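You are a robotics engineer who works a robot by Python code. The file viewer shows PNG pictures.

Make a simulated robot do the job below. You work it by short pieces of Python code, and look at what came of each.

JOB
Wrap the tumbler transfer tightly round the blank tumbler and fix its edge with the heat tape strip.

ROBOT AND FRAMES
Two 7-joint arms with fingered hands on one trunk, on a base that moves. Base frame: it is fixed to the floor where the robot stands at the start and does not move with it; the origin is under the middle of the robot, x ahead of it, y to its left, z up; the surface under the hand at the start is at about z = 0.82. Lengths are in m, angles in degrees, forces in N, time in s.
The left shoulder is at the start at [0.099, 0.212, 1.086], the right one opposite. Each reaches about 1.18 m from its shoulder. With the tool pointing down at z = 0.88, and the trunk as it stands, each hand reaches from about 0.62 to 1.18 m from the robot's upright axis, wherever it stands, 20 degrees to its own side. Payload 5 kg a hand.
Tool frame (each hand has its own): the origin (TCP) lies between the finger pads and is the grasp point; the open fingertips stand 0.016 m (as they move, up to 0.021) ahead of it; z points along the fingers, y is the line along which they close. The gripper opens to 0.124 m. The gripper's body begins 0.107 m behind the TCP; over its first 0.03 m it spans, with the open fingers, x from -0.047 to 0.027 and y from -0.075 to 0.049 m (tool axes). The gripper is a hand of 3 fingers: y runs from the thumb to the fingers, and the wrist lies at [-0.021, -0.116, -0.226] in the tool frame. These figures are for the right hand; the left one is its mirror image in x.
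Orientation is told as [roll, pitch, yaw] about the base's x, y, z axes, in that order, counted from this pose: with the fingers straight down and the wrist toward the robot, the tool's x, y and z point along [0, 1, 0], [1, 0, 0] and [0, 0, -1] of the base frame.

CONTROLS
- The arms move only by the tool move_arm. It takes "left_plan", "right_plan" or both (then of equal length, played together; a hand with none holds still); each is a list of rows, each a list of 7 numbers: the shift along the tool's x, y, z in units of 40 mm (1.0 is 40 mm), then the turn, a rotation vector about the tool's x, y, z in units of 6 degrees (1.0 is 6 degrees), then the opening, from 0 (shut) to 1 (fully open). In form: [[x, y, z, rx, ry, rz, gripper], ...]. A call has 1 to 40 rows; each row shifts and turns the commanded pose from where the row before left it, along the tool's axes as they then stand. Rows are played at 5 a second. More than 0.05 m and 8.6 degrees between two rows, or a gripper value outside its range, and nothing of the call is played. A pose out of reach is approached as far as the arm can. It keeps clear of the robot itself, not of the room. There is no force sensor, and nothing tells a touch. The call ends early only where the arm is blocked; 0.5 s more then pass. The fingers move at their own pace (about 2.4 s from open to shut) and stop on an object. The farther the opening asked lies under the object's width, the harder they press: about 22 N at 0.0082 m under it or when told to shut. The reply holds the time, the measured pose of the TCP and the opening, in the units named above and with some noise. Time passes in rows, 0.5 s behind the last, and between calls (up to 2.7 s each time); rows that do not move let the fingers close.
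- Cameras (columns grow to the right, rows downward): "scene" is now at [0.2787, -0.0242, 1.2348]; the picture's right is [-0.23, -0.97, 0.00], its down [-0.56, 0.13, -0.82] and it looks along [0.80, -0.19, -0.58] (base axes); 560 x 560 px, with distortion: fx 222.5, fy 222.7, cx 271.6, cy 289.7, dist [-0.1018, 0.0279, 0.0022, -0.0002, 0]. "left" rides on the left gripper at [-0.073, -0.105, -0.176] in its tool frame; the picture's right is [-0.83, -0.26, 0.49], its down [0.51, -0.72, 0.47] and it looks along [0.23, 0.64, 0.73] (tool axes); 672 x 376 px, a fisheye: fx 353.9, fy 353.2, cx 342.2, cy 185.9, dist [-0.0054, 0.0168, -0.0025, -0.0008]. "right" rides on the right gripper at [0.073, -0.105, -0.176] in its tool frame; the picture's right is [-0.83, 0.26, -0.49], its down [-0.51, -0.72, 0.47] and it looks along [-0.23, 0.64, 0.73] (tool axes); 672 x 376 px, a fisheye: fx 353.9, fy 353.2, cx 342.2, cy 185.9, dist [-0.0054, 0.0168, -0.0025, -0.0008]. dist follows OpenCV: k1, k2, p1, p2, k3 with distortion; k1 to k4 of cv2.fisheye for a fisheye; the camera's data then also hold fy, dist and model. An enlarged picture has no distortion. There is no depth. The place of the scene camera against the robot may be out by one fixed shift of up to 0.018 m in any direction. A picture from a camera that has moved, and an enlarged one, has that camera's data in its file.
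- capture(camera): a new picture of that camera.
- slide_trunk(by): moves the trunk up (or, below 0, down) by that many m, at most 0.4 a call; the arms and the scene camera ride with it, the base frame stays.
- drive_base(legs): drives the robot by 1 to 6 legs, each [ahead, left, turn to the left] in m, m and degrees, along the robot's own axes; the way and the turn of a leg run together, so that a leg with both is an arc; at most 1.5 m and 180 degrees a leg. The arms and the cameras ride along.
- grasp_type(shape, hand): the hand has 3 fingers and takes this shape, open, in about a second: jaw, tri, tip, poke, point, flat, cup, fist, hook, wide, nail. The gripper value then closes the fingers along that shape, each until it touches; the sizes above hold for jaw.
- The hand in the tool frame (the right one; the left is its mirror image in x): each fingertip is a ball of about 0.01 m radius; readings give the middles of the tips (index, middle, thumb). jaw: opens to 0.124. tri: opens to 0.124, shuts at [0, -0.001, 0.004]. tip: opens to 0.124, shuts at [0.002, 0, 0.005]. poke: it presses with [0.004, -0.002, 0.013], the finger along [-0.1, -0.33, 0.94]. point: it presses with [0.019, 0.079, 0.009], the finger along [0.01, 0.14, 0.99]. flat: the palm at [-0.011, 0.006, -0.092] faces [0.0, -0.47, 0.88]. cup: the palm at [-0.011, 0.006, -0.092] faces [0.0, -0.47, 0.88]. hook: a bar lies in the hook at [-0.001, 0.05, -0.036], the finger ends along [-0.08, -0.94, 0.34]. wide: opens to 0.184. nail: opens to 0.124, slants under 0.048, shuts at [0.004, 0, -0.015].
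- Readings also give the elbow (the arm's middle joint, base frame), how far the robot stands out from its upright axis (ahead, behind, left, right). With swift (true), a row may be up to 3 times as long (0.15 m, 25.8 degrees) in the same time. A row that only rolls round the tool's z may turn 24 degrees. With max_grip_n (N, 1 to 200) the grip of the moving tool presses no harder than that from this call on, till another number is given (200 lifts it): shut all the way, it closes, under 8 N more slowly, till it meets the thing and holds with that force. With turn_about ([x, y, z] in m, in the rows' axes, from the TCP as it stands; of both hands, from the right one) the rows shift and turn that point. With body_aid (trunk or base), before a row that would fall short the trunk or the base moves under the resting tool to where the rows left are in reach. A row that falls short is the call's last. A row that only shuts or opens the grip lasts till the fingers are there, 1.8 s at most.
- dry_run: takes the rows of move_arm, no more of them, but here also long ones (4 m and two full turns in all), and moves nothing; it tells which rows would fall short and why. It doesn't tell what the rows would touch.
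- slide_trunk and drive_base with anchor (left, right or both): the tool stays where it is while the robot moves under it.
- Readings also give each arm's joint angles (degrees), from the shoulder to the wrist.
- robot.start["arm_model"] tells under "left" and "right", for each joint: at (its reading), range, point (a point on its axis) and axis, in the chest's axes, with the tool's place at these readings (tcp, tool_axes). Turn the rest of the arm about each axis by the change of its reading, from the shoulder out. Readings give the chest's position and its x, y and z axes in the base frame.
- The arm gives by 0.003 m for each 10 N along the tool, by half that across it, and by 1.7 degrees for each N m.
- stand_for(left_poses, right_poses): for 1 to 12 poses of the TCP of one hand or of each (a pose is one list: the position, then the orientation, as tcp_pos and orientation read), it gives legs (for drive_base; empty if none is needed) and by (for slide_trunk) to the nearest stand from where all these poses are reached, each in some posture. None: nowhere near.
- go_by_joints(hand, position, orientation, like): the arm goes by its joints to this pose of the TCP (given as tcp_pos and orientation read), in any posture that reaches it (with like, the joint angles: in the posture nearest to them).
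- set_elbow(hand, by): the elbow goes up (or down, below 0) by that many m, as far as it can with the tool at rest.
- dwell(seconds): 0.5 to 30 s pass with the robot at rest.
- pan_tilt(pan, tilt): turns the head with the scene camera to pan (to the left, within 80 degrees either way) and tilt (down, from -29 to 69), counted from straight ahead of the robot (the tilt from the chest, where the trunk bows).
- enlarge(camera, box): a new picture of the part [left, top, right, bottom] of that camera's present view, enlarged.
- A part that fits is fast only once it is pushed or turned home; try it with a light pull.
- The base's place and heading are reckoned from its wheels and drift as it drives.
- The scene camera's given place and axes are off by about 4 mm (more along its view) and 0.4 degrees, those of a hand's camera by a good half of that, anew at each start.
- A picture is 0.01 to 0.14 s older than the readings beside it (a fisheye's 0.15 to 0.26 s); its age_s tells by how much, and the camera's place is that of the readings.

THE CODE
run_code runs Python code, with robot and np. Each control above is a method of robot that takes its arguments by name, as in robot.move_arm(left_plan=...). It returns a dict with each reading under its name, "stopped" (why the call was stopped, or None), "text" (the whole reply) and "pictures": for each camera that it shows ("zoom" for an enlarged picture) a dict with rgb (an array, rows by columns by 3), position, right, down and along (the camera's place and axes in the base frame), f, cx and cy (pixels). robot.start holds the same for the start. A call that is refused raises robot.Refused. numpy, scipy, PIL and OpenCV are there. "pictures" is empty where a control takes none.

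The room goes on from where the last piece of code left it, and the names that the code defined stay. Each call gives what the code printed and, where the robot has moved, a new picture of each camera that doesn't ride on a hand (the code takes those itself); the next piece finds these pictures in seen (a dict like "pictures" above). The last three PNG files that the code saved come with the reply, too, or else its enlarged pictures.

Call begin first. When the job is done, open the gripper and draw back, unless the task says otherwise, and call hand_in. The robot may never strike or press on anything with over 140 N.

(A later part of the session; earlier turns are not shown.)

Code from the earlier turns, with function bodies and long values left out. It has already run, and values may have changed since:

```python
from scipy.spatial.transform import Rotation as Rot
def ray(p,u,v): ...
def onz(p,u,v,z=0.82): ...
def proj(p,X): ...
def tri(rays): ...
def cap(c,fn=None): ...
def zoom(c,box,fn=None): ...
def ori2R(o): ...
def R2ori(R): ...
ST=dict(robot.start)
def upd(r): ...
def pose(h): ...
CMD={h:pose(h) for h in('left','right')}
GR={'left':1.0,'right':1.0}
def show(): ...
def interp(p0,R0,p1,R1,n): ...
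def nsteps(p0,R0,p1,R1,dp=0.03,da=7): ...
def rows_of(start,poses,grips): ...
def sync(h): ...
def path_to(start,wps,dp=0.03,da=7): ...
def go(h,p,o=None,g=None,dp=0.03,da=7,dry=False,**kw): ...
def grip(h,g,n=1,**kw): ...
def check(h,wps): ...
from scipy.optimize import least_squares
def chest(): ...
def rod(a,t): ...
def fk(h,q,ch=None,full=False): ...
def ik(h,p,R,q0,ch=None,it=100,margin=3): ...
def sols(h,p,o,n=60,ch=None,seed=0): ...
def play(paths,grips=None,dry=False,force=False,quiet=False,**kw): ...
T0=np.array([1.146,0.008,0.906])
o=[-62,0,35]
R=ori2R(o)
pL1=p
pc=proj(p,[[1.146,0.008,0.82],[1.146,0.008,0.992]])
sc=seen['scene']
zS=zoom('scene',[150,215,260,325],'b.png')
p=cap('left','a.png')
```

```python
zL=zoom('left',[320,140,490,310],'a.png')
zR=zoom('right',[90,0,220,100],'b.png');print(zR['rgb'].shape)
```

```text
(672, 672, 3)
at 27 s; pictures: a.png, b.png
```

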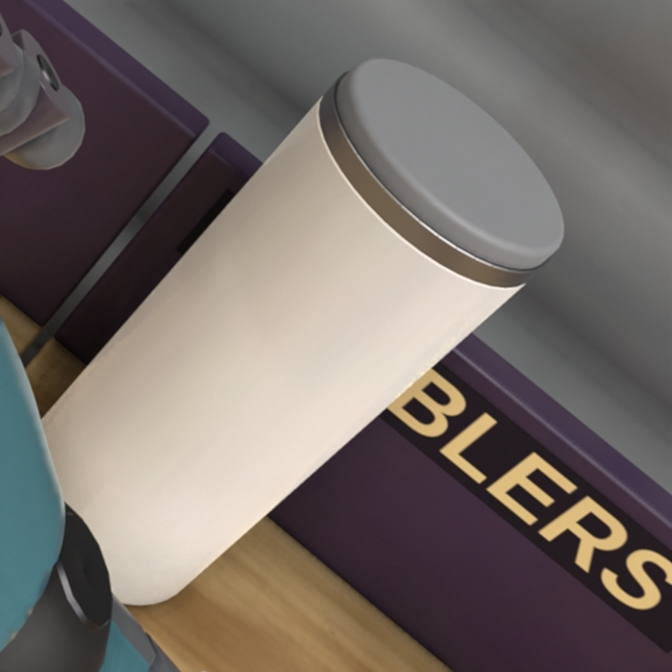

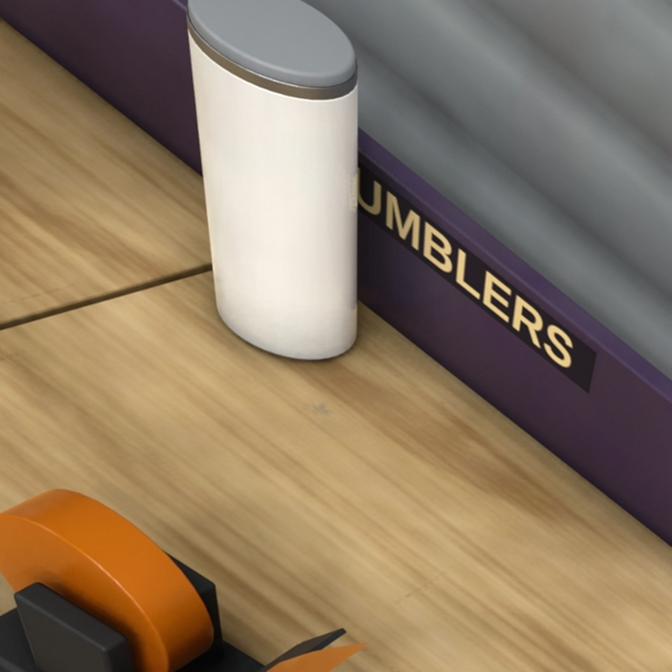

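```python
def fit_vert(obs,x0):
    def f(x):
        out=[]
        for p,u,v in obs:
            o,d=ray(p,u,v);n=np.cross(d,[0,0,1.]);n/=np.linalg.norm(n)
            out.append(abs((np.array([x[0],x[1],0])-o)@n)-x[2])
        return out
    r=least_squares(f,x0);return r.x,r.fun
obs=[(zL,320,101),(zL,43,420),(zL,524,286),(zL,180,592),(zR,189,40),(zR,216,300),(zR,358,90),(zR,357,335)]
print(fit_vert(obs,[1.2,0.04,0.035]))
obs+=[(zS,266,170),(zS,295,310),(zS,342,165),(zS,363,305)]
print(fit_vert(obs,[1.2,0.04,0.035]))
print('lid',tri([ray(zS,302,149),ray(zL,458,155),ray(zR,272,31)]))
w=[onz(zL,53,338),onz(zL,445,671),onz(zR,360,305),onz(zR,671,543)];print(np.array(w))
o_,d_=ray(zL,222,133);print('rail top',o_+d_*(w[0][0]-o_[0])/d_[0])
for q in [(390,233),(387,212)]:
    o_,d_=ray(zL,*q)
    c=np.array([1.203,0.038]);a=d_[:2]@d_[:2];b=2*d_[:2]@(o_[:2]-c);cc=(o_[:2]-c)@(o_[:2]-c)-0.035**2
    t=(-b-np.sqrt(b*b-4*a*cc))/(2*a);print(o_+t*d_)
```

```text
(array([1.2192, 0.0363, 0.0341]), array([-0.0006, -0.0002, -0.0002, -0.0005,  0.0008,  0.    , -0.0002,
        0.0008]))
(array([1.2195, 0.0379, 0.034 ]), array([-0.0021, -0.0017,  0.0015,  0.0012, -0.0001, -0.0009,  0.0011,
        0.0021,  0.0025,  0.0017, -0.0022, -0.0031]))
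lid (array([1.2162, 0.037 , 0.9869]), [np.float64(0.0027432028136841896), np.float64(0.0016457595359066492), np.float64(0.003580900526971911)])
[[ 1.274   0.0758  0.82  ]
 [ 1.2429 -0.0966  0.82  ]
 [ 1.2569  0.0181  0.82  ]
 [ 1.2257 -0.2117  0.82  ]]
rail top [1.274  0.0755 0.9255]
[1.1703 0.0506 0.9847]
[1.1718 0.0538 0.9877]
at 27 s; pictures: none, as the robot has not moved
```

```python
sync('left')
go('left',[0.98,0.10,1.10],[-60,0,60])
r=upd(robot.drive_base(legs=[[0.13,0,0]]));sync('left');sync('right');show();print(ST['robot x, y, heading'],ST['left_elbow'])
T0=np.array([1.218,0.037,0.912]);o=[-60,0,77];R=ori2R(o)
check('left',[(T0-R[:,2]*0.13+[0,0,0.1],o),(T0-R[:,2]*0.12,o),(T0,o)])
q,e=ik('left',T0,R,ST['left_joint angles']);print(np.round(q),e,fk('left',q,full=True)[2])
```

```text
left at [0.9778 0.0973 1.0972] [-60.2   0.1  59.9] err mm [-2.2 -2.7 -2.8] deg [-0.2 -0.1 -0.1] gap 0.1237 elbow [0.476, 0.4474, 1.1124] q [100.2, 33.3, -69.0, 94.7, 14.2, -75.2, 140.8]
left [1.1059, 0.0981, 1.0982] [-60.1, 0.0, 59.9] gap 0.1237 q [100.2, 33.3, -69.0, 94.8, 14.2, -75.2, 140.8]
right [0.9087, -0.4488, 1.2009] [0.2, 0.2, 0.2] gap 0.1237 q [-1.7, 123.9, 30.3, 94.9, 102.8, -49.8, 27.2]
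stopped None clock 31.0
[0.1286, -0.0011, 0.1] [0.6052, 0.4495, 1.1107]
every row is in reach
left fingertips at the last pose, as now bent (base frame): [[1.242, 0.105, 0.918], [1.23, 0.108, 0.896], [1.203, -0.033, 0.911]]
[ 95.   8. -74.  54.  -2. -71. 157.] 5.6610083482912676e-05 [[ 0.2032  0.1283  1.2269]
 [ 0.2031  0.2121  1.2269]
 [ 0.334   0.2328  1.1718]
 [ 0.6478  0.2469  1.0505]
 [ 0.7723  0.1751  1.0259]
 [ 0.9913 -0.0295  1.0063]
 [ 1.0357 -0.0058  0.9843]]
at 31 s; pictures: scene
```

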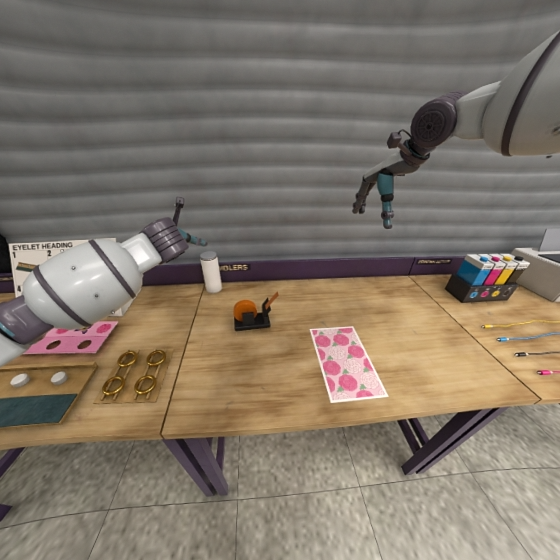

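```python
def tips(h):
    p,R=pose(h);return p+np.array(ST[h+'_fingertips'])@R.T
def cmd_off(h):
    d=robot.dry_run(**{h+'_plan':[[0,0,0,0,0,0,GR[h]]]})
    t=np.array([v for k,v in d.items() if 'fingertips' in k][0])
    mine=CMD[h][0]+np.array(ST[h+'_fingertips'])@CMD[h][1].T
    return (t-mine).mean(0)
print(cmd_off('left'),cmd_off('right'))
go('left',T0-R[:,2]*0.13+[0,0,0.1],o)
go('left',T0-R[:,2]*0.12,o,dp=0.02)
print(cmd_off('left'))
upd(robot.dwell(seconds=0.6));show()
p=cap('left','a.png');print(proj(p,[[1.218,0.037,0.82],[1.218,0.037,0.99]]))
zS=zoom('scene',[140,200,300,360],'b.png');
```

```text
[-0.0004  0.0006 -0.0001] [ 0.0011  0.0003 -0.0009]
  left at [1.1084 0.063  1.0778] [-60.   -0.2  77. ] err mm [0.1 0.7 0.8] deg [ 0.2 -0.  -0. ] gap 0.1238 elbow [0.6414, 0.3588, 1.0998] q [100.3, 22.0, -71.1, 87.6, 5.8, -93.5, 150.6]
  left at [1.1166 0.0596 0.9717] [-60.   -0.2  77. ] err mm [-0.1 -0.8 -0.3] deg [ 0.2 -0.  -0. ] gap 0.1238 elbow [0.6265, 0.3521, 1.0494] q [94.7, 21.0, -74.5, 82.9, 1.0, -87.9, 156.2]
[-0.0003  0.0004  0.0001]
left [1.1165, 0.0596, 0.9717] [-60.0, -0.2, 77.0] gap 0.1238 q [94.6, 21.0, -74.5, 82.9, 1.0, -87.9, 156.2]
right [0.9098, -0.4478, 1.2007] [0.2, 0.2, 0.2] gap 0.1237 q [-1.6, 123.8, 30.3, 95.0, 102.7, -49.9, 27.2]
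stopped None clock 35.5
[[354.9327 339.273 ]
 [465.5379 249.5836]]
at 36 s; pictures: scene, a.png, b.png
```

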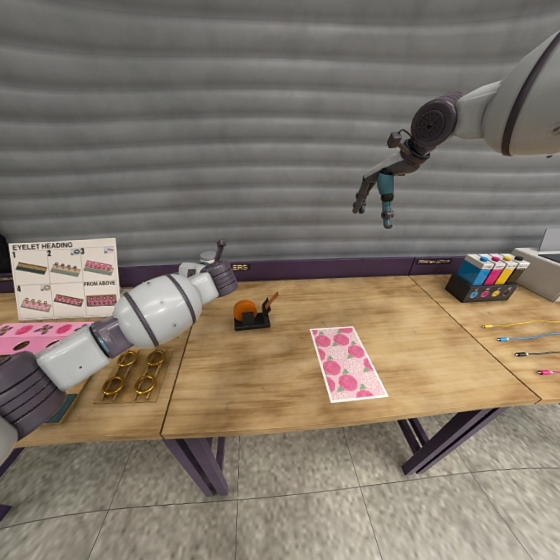

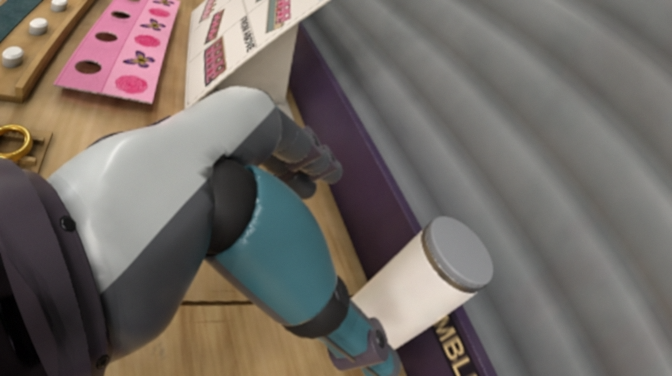

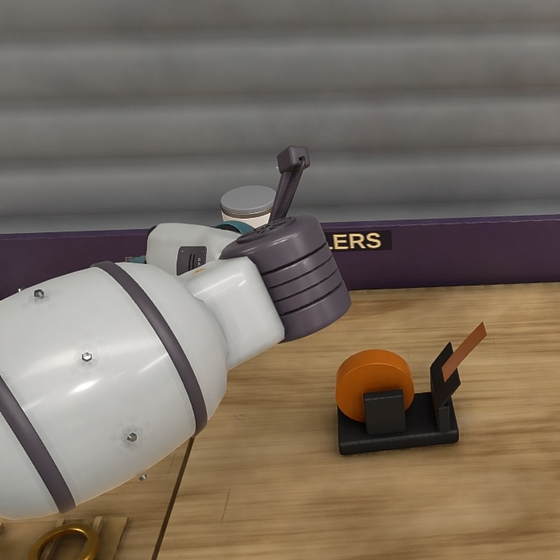

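```python
print(onz(p,461,252,0.988))
T0=np.array([1.215,0.037,0.912])
go('left',T0,o,dp=0.015)
cap('left','a.png')
grip('left',0.68,n=2)
grip('left',0.0,n=3,max_grip_n=18)
print(ST['left_fingertips']);cap('left','b.png');cap('right','c.png');
```

```text
[1.2136 0.037  0.988 ]
  left at [1.2157 0.0377 0.9093] [-60.   0.  77.] err mm [ 0.7  0.7 -2.7] deg [-0. -0. -0.] gap 0.1238 elbow [0.6501, 0.249, 1.0548] q [95.5, 8.6, -75.2, 54.2, -1.1, -71.4, 157.4]
  left at [1.2156 0.038  0.9096] [-60.   0.  77.] err mm [ 0.6  1.  -2.4] deg [-0. -0. -0.] gap 0.0861 elbow [0.6501, 0.249, 1.0548] q [95.5, 8.6, -75.2, 54.2, -1.1, -71.4, 157.4]
  left at [1.2157 0.0378 0.9093] [-60.   0.  77.] err mm [ 0.7  0.8 -2.7] deg [-0. -0. -0.] gap 0.0601 elbow [0.6501, 0.249, 1.0548] q [95.5, 8.6, -75.2, 54.2, -1.1, -71.4, 157.4]
[[-0.008, 0.037, 0.0045], [0.0157, 0.0397, 0.0046], [0.0004, -0.0436, 0.0043]]
at 42 s; pictures: scene, a.png, b.png, c.png
```

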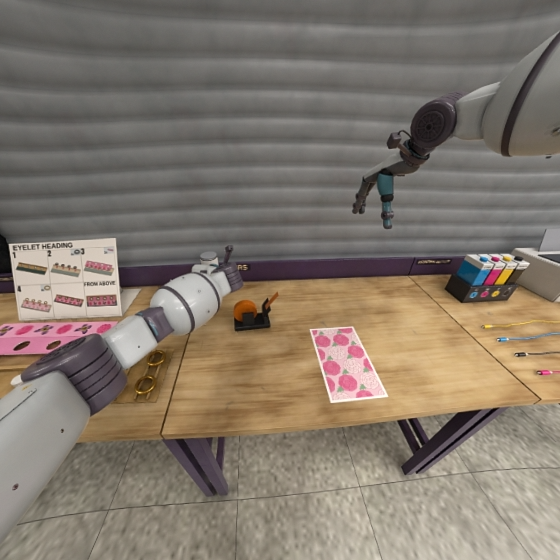

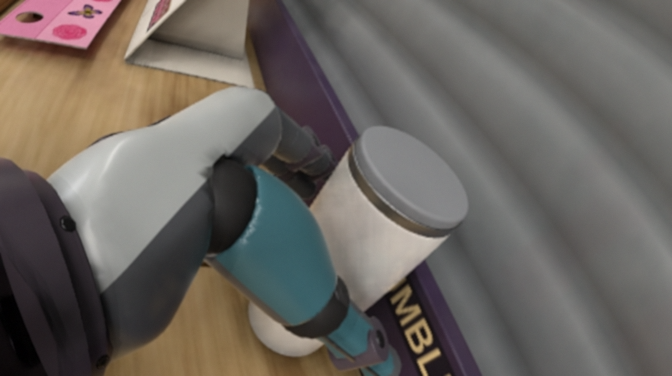

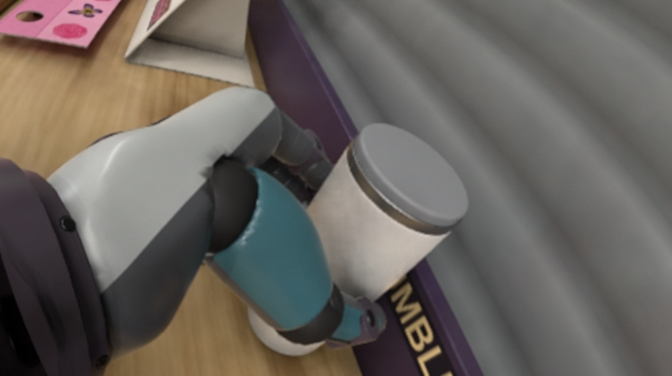

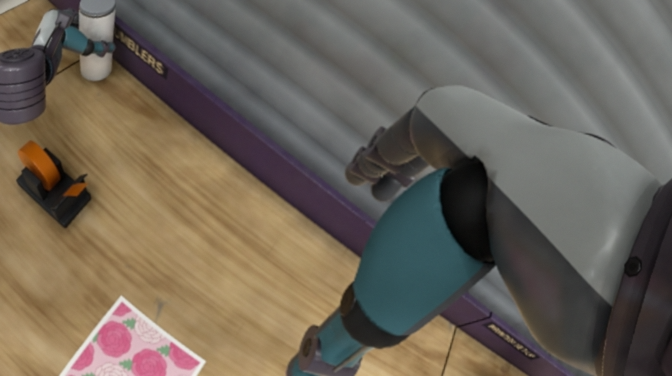

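```python
pg,Rg=pose('left')
play({'left':path_to(CMD['left'],[(T0+[-0.01,0,0.02],None),(T0+[-0.06,0.01,0.08],None),(T0+[-0.15,0.05,0.19],None)],dp=0.02)})
upd(robot.dwell(seconds=0.5))
print(ST['left_fingertips']);cap('left','a.png');zoom('scene',[100,150,260,310],'b.png');
```

```text
left at [1.0652 0.0872 1.1013] [-60.   0.  77.] err mm [ 0.2  0.2 -0.7] deg [-0. -0. -0.] gap 0.0593 elbow [0.6285, 0.4005, 1.1017] q [100.4, 27.0, -69.9, 97.2, 7.7, -98.5, 150.0]
[[-0.008, 0.037, 0.0045], [0.0157, 0.0397, 0.0046], [-0.0013, -0.0438, 0.0038]]
at 46 s; pictures: scene, a.png, b.png
```

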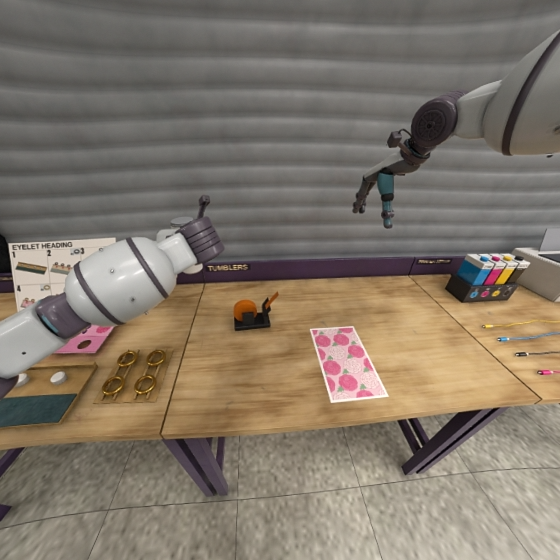

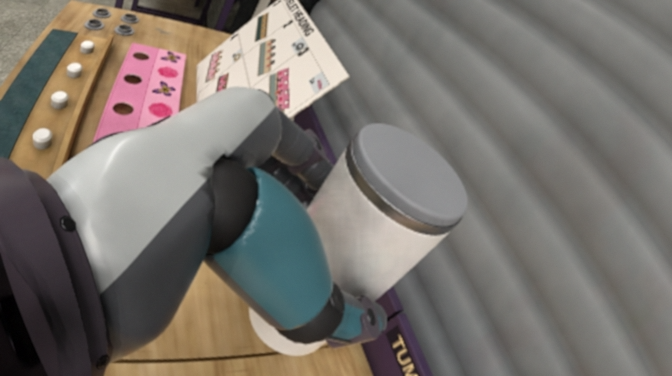

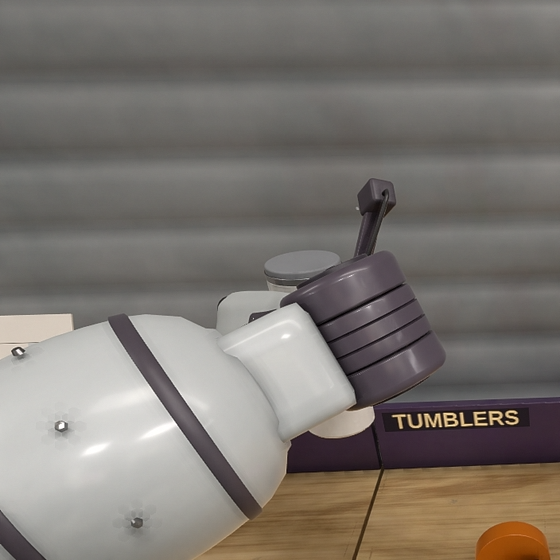

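```python
go('left',[0.98,0.16,1.12],[-60,0,40])
r=upd(robot.drive_base(legs=[[-0.29,-0.195,0],[0,0,-9.1]]));sync('left');sync('right');show();print(ST['robot x, y, heading'],ST['stopped'])
r=upd(robot.pan_tilt(pan=0,tilt=20))
print(cmd_off('left'),cmd_off('right'))
```

```text
left at [0.9802 0.1582 1.1204] [-60.1   0.3  40.1] err mm [ 0.2 -1.8  0.4] deg [-0.3  0.2  0.1] gap 0.0588 elbow [0.4906, 0.584, 1.131] q [96.7, 54.7, -65.1, 114.9, 29.3, -58.4, 129.3]
left [0.6915, -0.1883, 1.1195] [-59.9, 0.2, 30.0] gap 0.0585 q [96.8, 54.7, -65.1, 114.8, 29.3, -58.3, 129.1]
right [0.5187, -0.7737, 1.1996] [0.2, 0.1, -9.8] gap 0.1237 q [-1.9, 123.8, 30.3, 95.0, 102.7, -49.7, 27.3]
stopped None clock 51.4
[-0.1715, -0.2006, -9.8] None
[ 0.0004 -0.0008  0.0011] [-0.0012 -0.0014  0.0003]
at 53 s; pictures: scene
```

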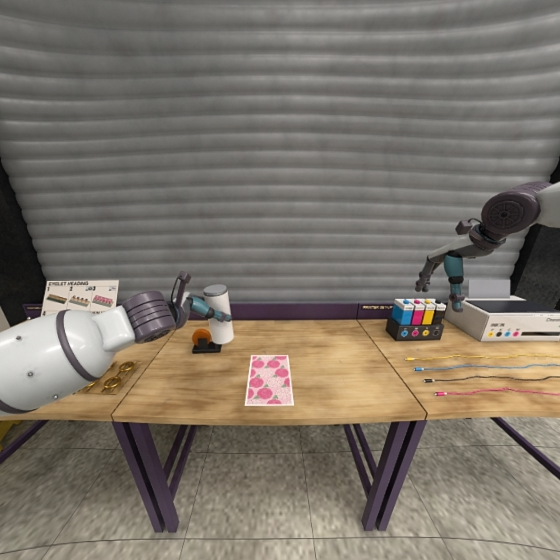

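```python
r=upd(robot.pan_tilt(pan=0,tilt=35))
print(ST['left_fingertips']);pL=cap('left','a.png');zS=zoom('scene',[215,280,325,390],'b.png');zT=zoom('scene',[160,200,270,310],'c.png')
print(zS['position'])
```

```text
[[-0.0078, 0.037, 0.0053], [0.0149, 0.0388, 0.0046], [-0.0003, -0.0446, 0.0039]]
[ 0.0663 -0.239   1.3876]
at 54 s; pictures: scene, a.png, b.png, c.png
```

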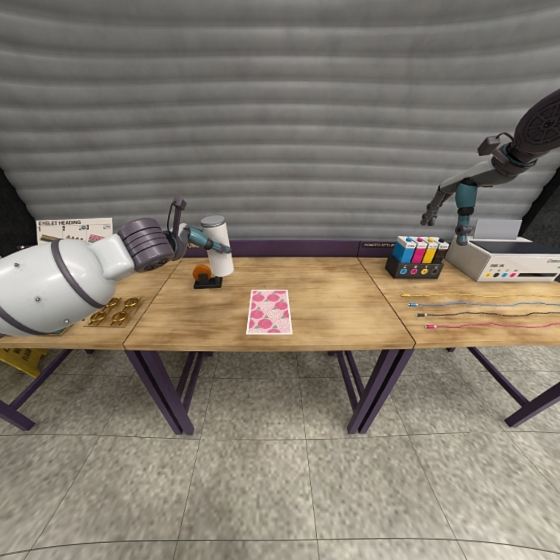

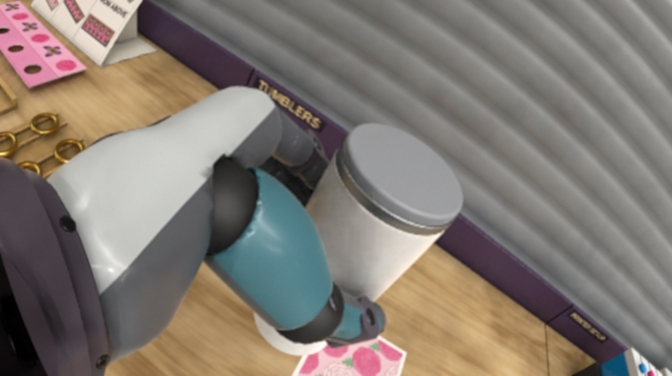

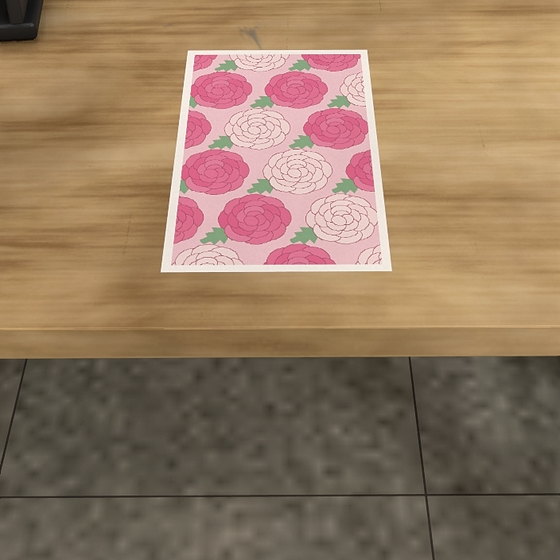

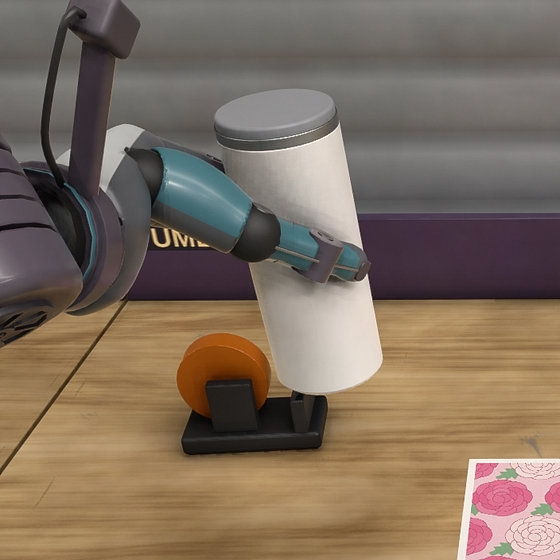

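```python
C=np.array([onz(zS,*q) for q in [(188,50),(367,49.5),(392,270.5),(161,271.5)]]);print(C)
E=np.array([onz(zS,*q) for q in [(2,327.5),(558,326)]]);print(E)
v=(E[0]-E[1]);v/=np.linalg.norm(v);print('table yaw',np.degrees(np.arctan2(-v[0],v[1])))
d=(C[0]+C[1]-C[2]-C[3]);print('paper yaw',np.degrees(np.arctan2(d[1],d[0])))
YAW=-9.7
RT=Rot.from_euler('z',YAW,degrees=True).as_matrix()
OT=np.array([0,0,0.82]);
cc=C.mean(0);u_edge=(E.mean(0)@RT)[0];v_c=(cc@RT)[1]
OT=RT@np.array([u_edge,v_c,0])+[0,0,0.82];print('OT',OT)
def W(u,v=None,w=None):
    x=np.array(u if v is None else [u,v,w],float);return OT+x@RT.T
def TB(X): return (np.array(X)-OT)@RT
def OR(roll=0,pitch=0,yaw=0): return RT@ori2R([roll,pitch,yaw])
print(TB(C))
go('right',W(0.13,-0.10,0.22),OR(0,0,0))
upd(robot.dwell(seconds=0.5))
pR=cap('right','a.png')
```

```text
[[ 0.8816 -0.2893  0.82  ]
 [ 0.8549 -0.4476  0.82  ]
 [ 0.5895 -0.4033  0.82  ]
 [ 0.6161 -0.2445  0.82  ]]
[[ 0.5838 -0.1373  0.82  ]
 [ 0.5224 -0.499   0.82  ]]
table yaw -9.630124162770562
paper yaw -9.528286448555383
OT [ 0.5536 -0.3151  0.82  ]
[[ 0.3189  0.0806  0.    ]
 [ 0.3193 -0.0798  0.    ]
 [ 0.0502 -0.0809  0.    ]
 [ 0.0496  0.0801  0.    ]]
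  right at [ 0.665  -0.4377  1.0409] [ 0.2  0.1 -9.8] err mm [ 0.1 -2.1  0.9] deg [ 0.2  0.1 -0.1] gap 0.1237 elbow [0.2124, -0.7169, 1.3557] q [-41.8, 146.7, 66.5, 93.2, 71.4, -58.9, 68.1]
at 58 s; pictures: scene, a.png
```

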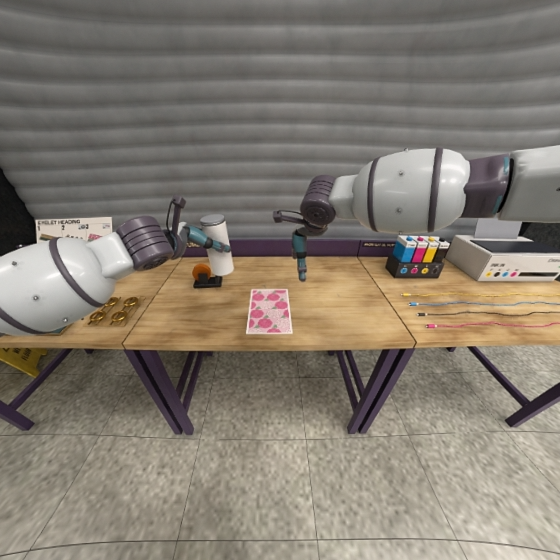

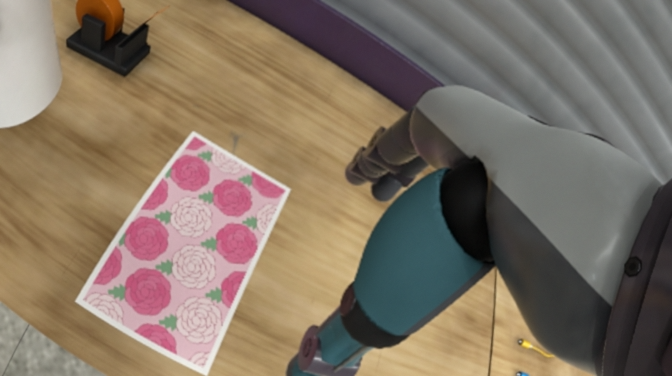

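```python
print(TB([onz(pR,*q) for q in [(192.5,131),(291.5,188),(207,375.5),(75,301)]]))
P1=W(0.10,-0.22,0.25)
S=sols('right',P1,OR(0,0,0))
for x in S: print(round(x[0]),np.round(x[1]),x[2])
```

```text
[[ 0.3135  0.0765  0.    ]
 [ 0.3171 -0.0839  0.    ]
 [ 0.045  -0.0839  0.    ]
 [ 0.045   0.0765  0.    ]]
29 [ 102.   45.  -58.   99. -126.   86. -134.] [ 0.158  -0.7893  1.141 ]
28 [ 142.   47. -114.   99.   73.  -59.   59.] [ 0.1332 -0.7962  1.3519]
28 [100.  44. -56.  99.  53. -87.  45.] [ 0.1599 -0.7853  1.1308]
13 [  84.   29.  -27.   99.   34. -102.   29.] [ 0.1921 -0.6949  1.0089]
7 [ 159.   37. -140.   99.  -96.   42. -116.] [ 0.1328 -0.7396  1.4613]
5 [  79.   17.  -14.   99. -159.  108. -163.] [ 0.2141 -0.6148  0.9612]
4 [  77.    7.   -4.   99.    8. -111.    5.] [ 0.2324 -0.5367  0.9407]
4 [ 161.   35. -143.   99.   85.  -40.   64.] [ 0.1336 -0.7276  1.4759]
3 [ 82. -20.  22.  99. 155. 107. 155.] [ 0.2689 -0.3393  0.98  ]
3 [ -20.  144.   38.   99.  -95.   41. -116.] [ 0.1332 -0.7334  1.469 ]
3 [-20. 144.  38.  99.  85. -41.  64.] [ 0.1332 -0.7334  1.469 ]
3 [-63. 131. 100.  99.  62. -76.  52.] [ 0.1447 -0.8088  1.2239]
at 58 s; pictures: none, as the robot has not moved
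```

```python
go('right',W(0.10,-0.22,0.30),OR(0,0,0))
q,e=ik('right',W(0.10,-0.22,0.32),OR(0,0,0),[120,48,-85,99,62,-72,52]);print(q,e)
try:
    r=upd(robot.go_by_joints(hand='right',position=list(W(0.10,-0.22,0.32)),orientation=[0,0,YAW],like=[float(x) for x in q]));sync('right');show();print(ST['right_elbow'])
except robot.Refused as e: print(e)
print(ST['text'][-400:])
cap('left','a.png');
```

```text
right at [ 0.6129 -0.5512  1.1222] [ 0.2  0.1 -9.8] err mm [-2.2 -2.4  2.2] deg [ 0.2  0.1 -0.1] gap 0.1237 elbow [0.1205, -0.7913, 1.3744] q [-35.1, 133.3, 67.6, 98.2, 77.7, -61.7, 56.0]
[124.8411  47.9721 -82.5337  97.5334  67.8988 -77.5965  50.4632] 2.903961618271709e-05
left [0.6914, -0.19, 1.1207] [-59.8, 0.2, 30.0] gap 0.0586 q [97.0, 54.7, -65.0, 114.9, 29.5, -58.4, 129.0]
right [0.6141, -0.5502, 1.1401] [0.1, 0.0, -9.8] gap 0.1237 q [126.5, 48.0, -84.8, 97.4, 68.8, -76.6, 51.0]
stopped None clock 71.0
[0.1456, -0.8034, 1.2799]
]]
right_joint angles: [126.5, 48.0, -84.8, 97.4, 68.8, -76.6, 51.0]
right_elbow: [0.1456, -0.8034, 1.2799]
trunk travel left (down, up): [-0.423, 0.14]
robot x, y, heading: [-0.1715, -0.2005, -9.8]
stands out: [0.933, 0.263, 0.674, 0.628]
chest position: [-0.1163, -0.2066, 1.2363]
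chest axes: [[0.8684, -0.1517, -0.4721], [0.1721, 0.9851, 0.0], [0.465, -0.0812, 0.8816]]
head pan, tilt: [0.1, 34.9]
at 71 s; pictures: scene, a.png
```

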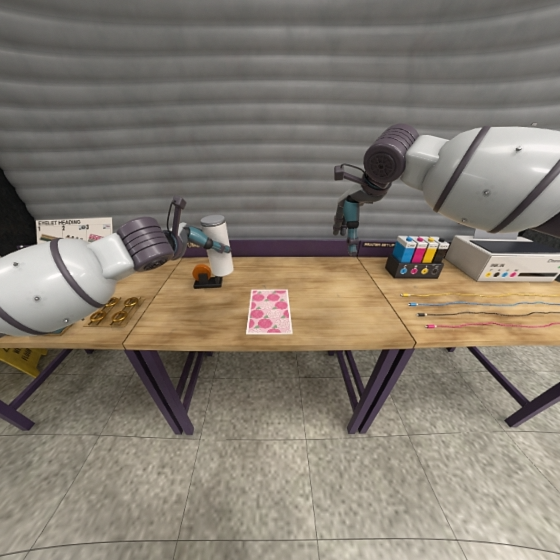

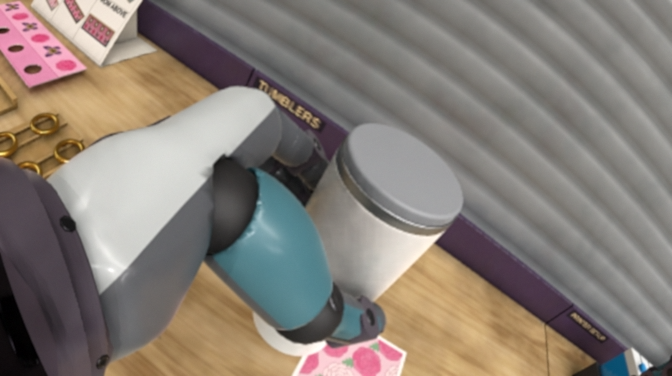

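```python
go('left',W(0.16,0.28,0.28),None)
go('right',W(0.225,-0.003,0.10),OR(0,-1.2,0))
go('right',W(0.225,-0.003,0.024),None,dp=0.015)
print(TB(tips('right')))
for w in (0.020,0.018,0.016,0.014,0.012):
    go('right',W(0.225,-0.003,w),None,quiet=True);upd(robot.dwell(seconds=0.5))
    print(w,TB(pose('right')[0]),ST['right_orientation'],TB(tips('right'))[:,2],ST['right_fingertips'],ST['right_finger_gap'])
zoom('scene',[225,250,335,360],'a.png');cap('right','b.png');
```

```text
left at [ 0.7581 -0.0649  1.1017] [-60.    0.1  29.9] err mm [-0.4  1.1  1.7] deg [-0.  -0.1 -0.1] gap 0.0586 elbow [0.2367, 0.3625, 1.1472] q [96.0, 62.8, -65.1, 104.4, 39.2, -42.3, 117.9]
  right at [ 0.7755 -0.357   0.9245] [-0.2 -1.3 -9.7] err mm [ 0.6 -1.1  4.5] deg [-0.2 -0.1 -0. ] gap 0.1237 elbow [0.2948, -0.6171, 1.1818] q [113.0, 19.1, -91.3, 69.8, 53.8, -63.2, 59.9]
  right at [ 0.7752 -0.3551  0.8431] [-0.1 -1.3 -9.7] err mm [ 0.3  0.8 -0.9] deg [-0.1 -0.1 -0. ] gap 0.1237 elbow [0.2938, -0.6064, 1.1414] q [107.3, 17.7, -92.5, 66.7, 49.2, -58.6, 61.8]
[[ 0.2965  0.0068  0.0204]
 [ 0.2977 -0.0176  0.0201]
 [ 0.1531 -0.0022  0.0199]]
0.02 [ 0.2254 -0.0021  0.0197] [-0.1, -1.4, -9.7] [0.0171 0.0168 0.0163] [[0.0089, 0.0713, 0.0043], [-0.0155, 0.0725, 0.0047], [-0.0001, -0.0721, 0.0016]] 0.1237
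0.018 [ 0.225  -0.0035  0.0173] [-0.1, -1.4, -9.7] [0.0147 0.0144 0.0139] [[0.0089, 0.0713, 0.0043], [-0.0155, 0.0725, 0.0047], [-0.0001, -0.0721, 0.0016]] 0.1237
0.016 [ 0.225  -0.0025  0.0156] [-0.1, -1.4, -9.7] [0.013  0.0127 0.0122] [[0.0089, 0.0713, 0.0043], [-0.0155, 0.0725, 0.0047], [-0.0001, -0.0721, 0.0016]] 0.1237
0.014 [ 0.2246 -0.002   0.0137] [-0.1, -1.3, -9.7] [0.011  0.0107 0.0095] [[0.0089, 0.0713, 0.0043], [-0.0155, 0.0725, 0.0047], [-0.0002, -0.0726, 0.0026]] 0.1239
0.012 [ 0.2243 -0.002   0.0133] [-0.2, -1.4, -9.7] [0.0107 0.0104 0.0089] [[0.0089, 0.0713, 0.0043], [-0.0155, 0.0725, 0.0047], [-0.0002, -0.0726, 0.0026]] 0.1172
at 82 s; pictures: scene, a.png, b.png
```

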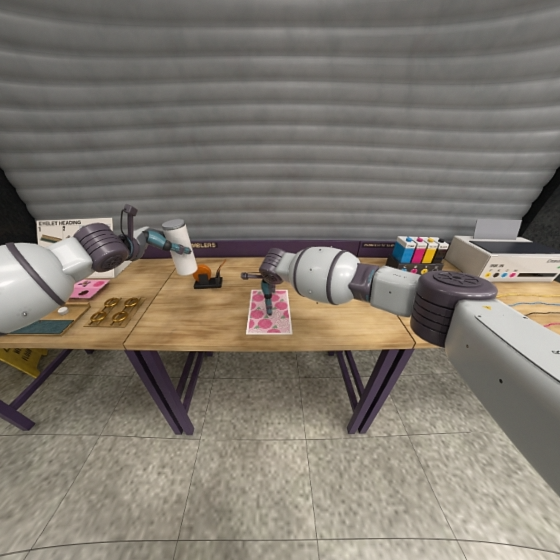

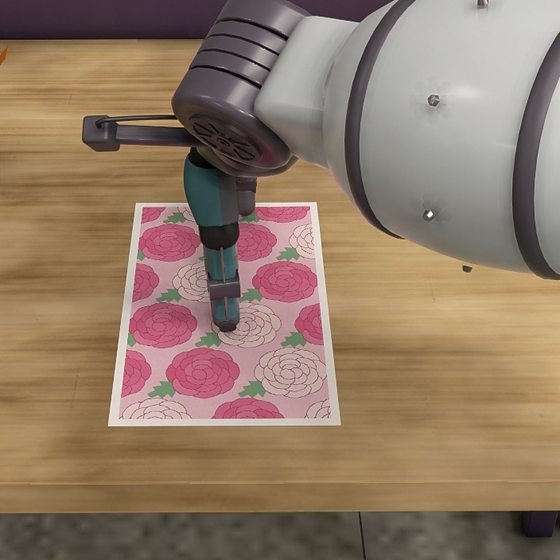

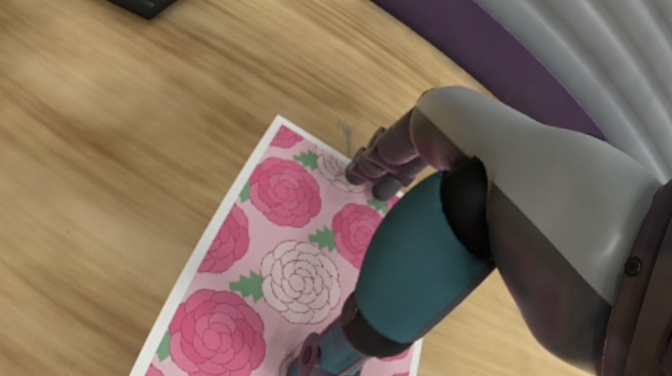

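```python
go('right',W(0.16,-0.003,0.012),None,dp=0.008)
zoom('scene',[215,265,325,375],'a.png')
go('right',W(0.10,-0.003,0.012),None,dp=0.008)
upd(robot.dwell(seconds=0.5))
zS=zoom('scene',[215,285,325,395],'b.png');
```

```text
right at [ 0.712  -0.3457  0.8348] [ 0.1 -0.9 -9.8] err mm [ 1.2 -0.7  2.8] deg [ 0.1  0.3 -0.1] gap 0.1162 elbow [0.2747, -0.6468, 1.1395] q [107.3, 23.0, -94.3, 80.2, 45.6, -62.9, 70.1]
  right at [ 0.653  -0.3352  0.8346] [-0.1 -1.1 -9.8] err mm [ 1.3 -0.3  2.6] deg [-0.1  0.1 -0.1] gap 0.1134 elbow [0.2574, -0.6757, 1.1371] q [106.2, 26.9, -94.6, 91.4, 41.7, -67.7, 76.3]
at 89 s; pictures: scene, a.png, b.png
```

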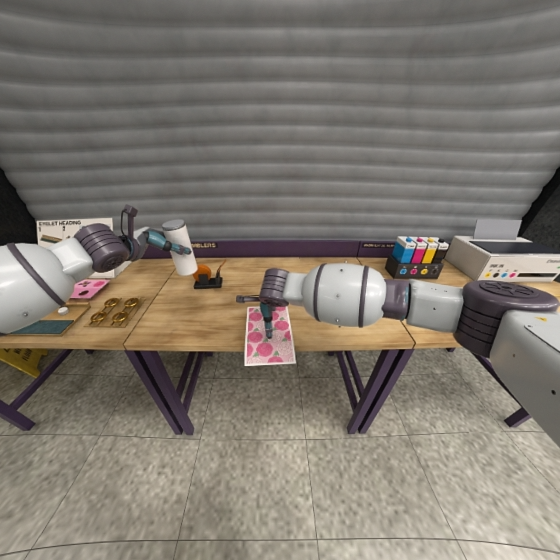

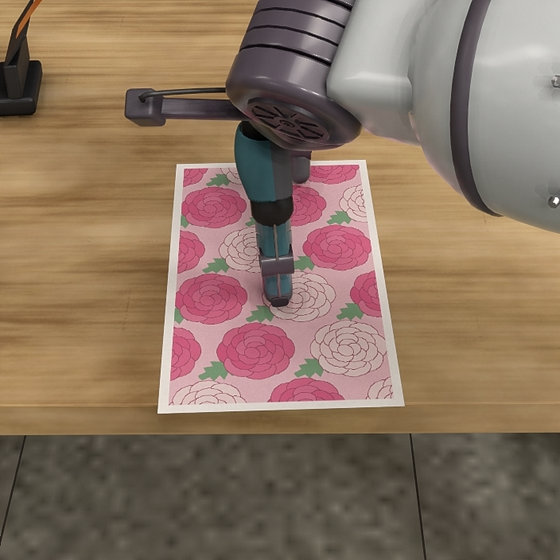

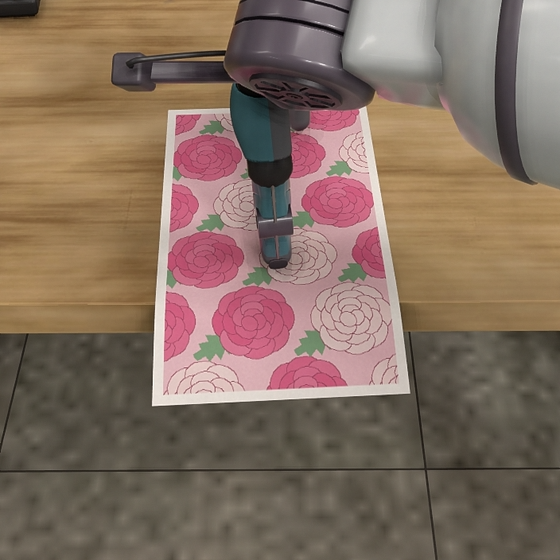

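```python
go('right',W(0.10,-0.003,0.05),None,dp=0.015)
go('right',W(-0.03,-0.22,0.10),OR(20,0,25))
upd(robot.dwell(seconds=0.5))
zS=zoom('scene',[215,285,325,395],'b.png');pR=cap('right','a.png')
```

```text
right at [ 0.6528 -0.3329  0.8691] [-0.1 -1.4 -9.7] err mm [ 1.1  2.  -0.9] deg [-0.1 -0.2 -0. ] gap 0.1219 elbow [0.261, -0.6782, 1.1558] q [109.0, 27.5, -93.8, 93.3, 44.0, -69.7, 75.7]
  right at [ 0.4886 -0.5274  0.9211] [20.1 -0.3 15.4] err mm [ 1.6 -0.5  1.1] deg [ 0.2 -0.3  0.1] gap 0.1219 elbow [0.0191, -0.8681, 1.1858] q [107.0, 64.8, -89.4, 108.8, 87.8, -41.4, 23.2]
at 95 s; pictures: scene, b.png, a.png
```

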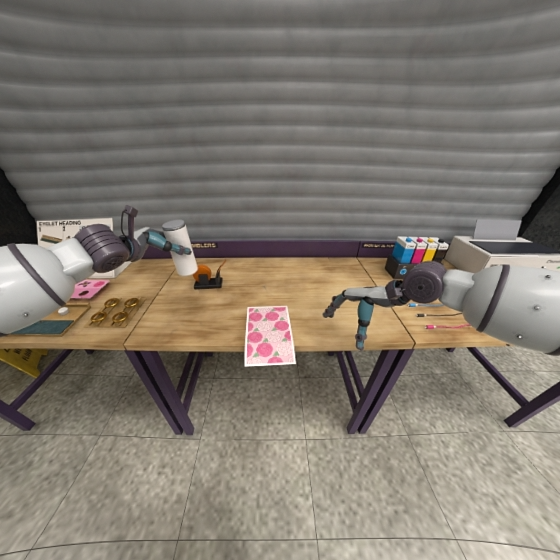

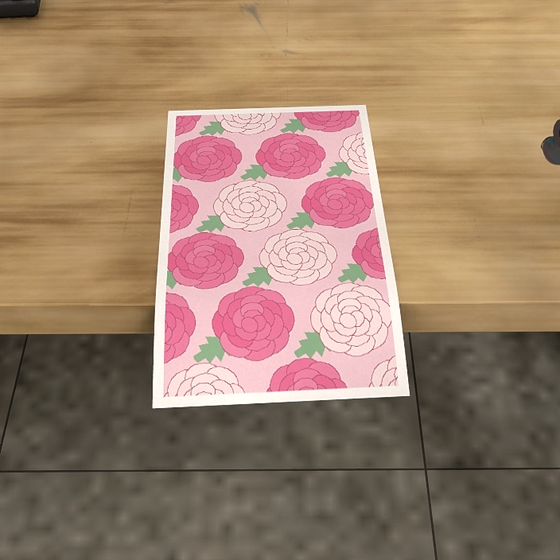

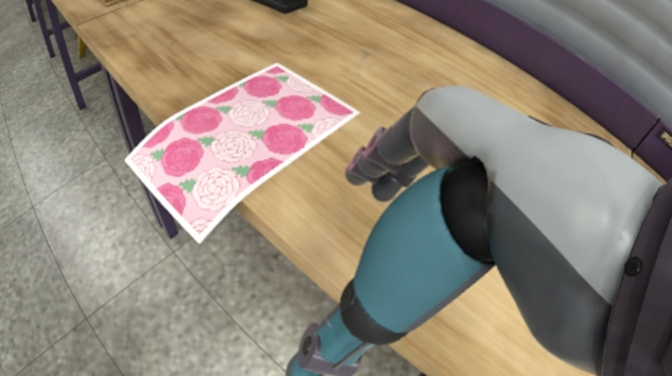

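```python
zR=zoom('right',[110,40,370,260],'a.png')
for a,b in zip([(168.5,110.5),(366,105),(409.5,396),(152.5,408)],[(277,63),(359,112),(200,243.5),(124,160)]):
    X,e=tri([ray(zS,*a),ray(pR,*b)]);print(TB(X),np.round(e,4),TB(onz(zS,*a)),TB(onz(pR,*b)))
zR2=zoom('right',[170,170,280,260],'b.png')
```

```text
[ 0.2006  0.0884 -0.0017] [0.0009 0.0009] [0.2    0.0883 0.    ] [0.1973 0.0855 0.    ]
[ 0.2041 -0.0722  0.0015] [0.0005 0.0005] [ 0.2067 -0.0724  0.    ] [ 0.2052 -0.0716  0.    ]
[-0.0615 -0.0847 -0.0171] [0.0008 0.0008] [-0.0733 -0.0821  0.    ] [-0.0658 -0.0947  0.    ]
[-0.0684  0.0758 -0.0202] [0.0013 0.0013] [-0.0815  0.0736  0.    ] [-0.0733  0.0533  0.    ]
at 95 s; pictures: a.png, b.png
```

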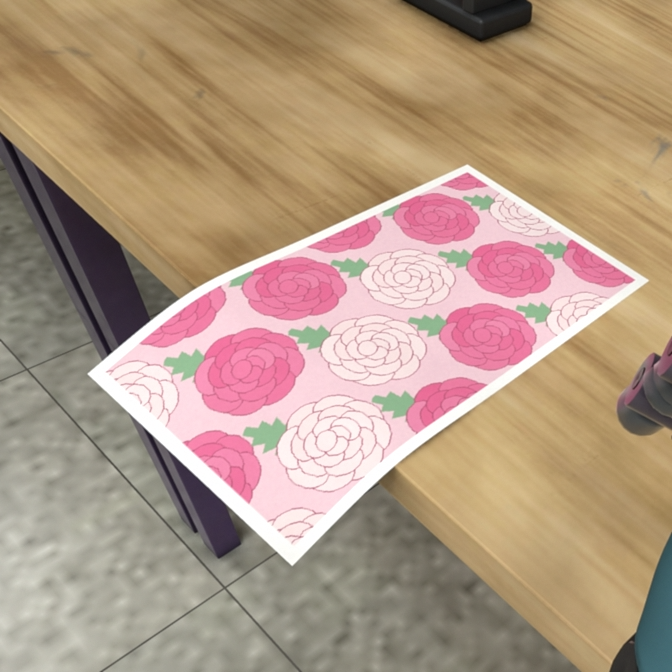

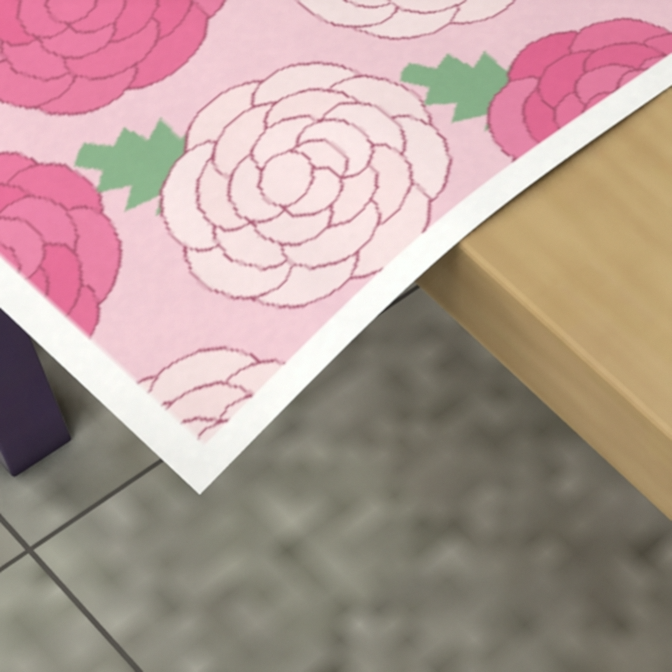

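```python
go('right',W(-0.02,-0.33,0.10),OR(20,0,15))
check('left',[(W(0.12,0.12,0.22),OR(-15,0,15)),(W(0.087,0.0,0.12),OR(30,0,2.5)),(W(0.087,0.0,0.034),OR(30,0,2.5))])
play({'left':path_to(CMD['left'],[(W(0.12,0.12,0.22),OR(-15,0,15)),(W(0.087,0.005,0.10),OR(30,0,2.5))],dp=0.02,da=5)})
upd(robot.dwell(seconds=0.5))
zS=zoom('scene',[205,245,335,375],'b.png');pR=cap('right','a.png');pL=cap('left','c.png')
```

```text
right at [ 0.4793 -0.6372  0.9213] [19.8 -0.1  5.6] err mm [ 1.  -0.2  1.3] deg [-0.2 -0.1  0.3] gap 0.1219 elbow [-0.0401, -0.8893, 1.1966] q [106.8, 72.4, -89.1, 105.6, 90.3, -40.4, 21.5]
every row is in reach
left fingertips at the last pose, as now bent (base frame): [[0.676, -0.34, 0.847], [0.68, -0.32, 0.859], [0.596, -0.323, 0.852]]
  left at [ 0.641  -0.3265  0.9226] [29.9 -0.1 -7.2] err mm [ 0.8 -1.7  2.6] deg [-0.1 -0.1 -0. ] gap 0.0584 elbow [0.4126, 0.0213, 1.2065] q [115.9, 16.7, -99.4, 87.9, 44.7, -95.5, 66.0]
at 101 s; pictures: scene, b.png, a.png, c.png
```

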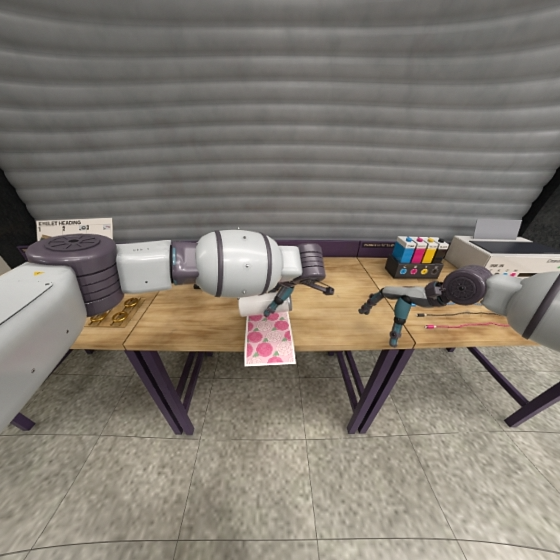

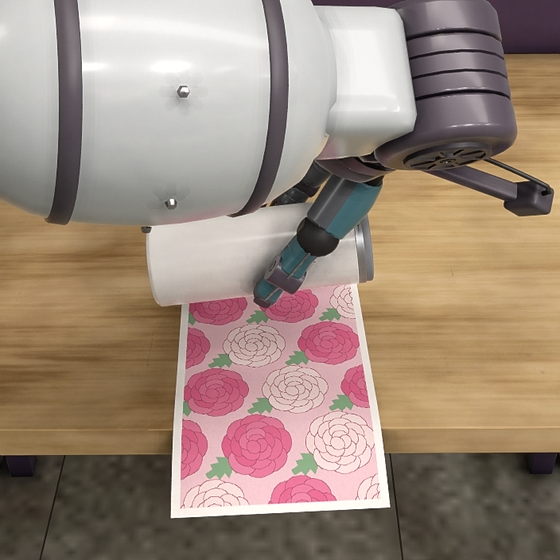

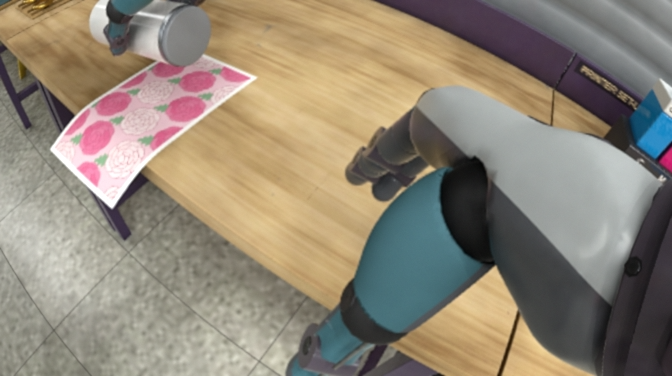

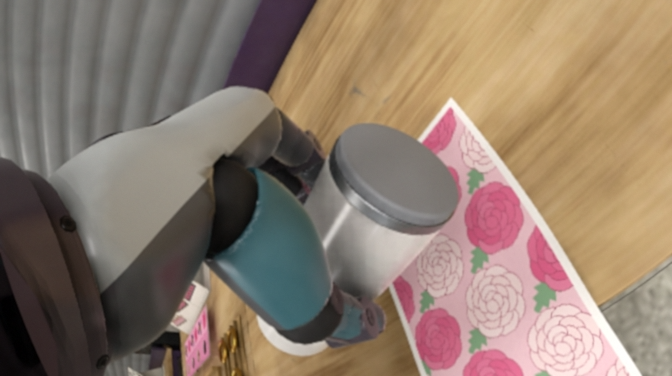

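```python
zR=zoom('right',[75,0,225,110],'a.png');zL=zoom('left',[240,100,500,370],'b.png');zS2=zoom('scene',[230,275,305,350],'c.png')
```

```text
at 101 s; pictures: a.png, b.png, c.png
```

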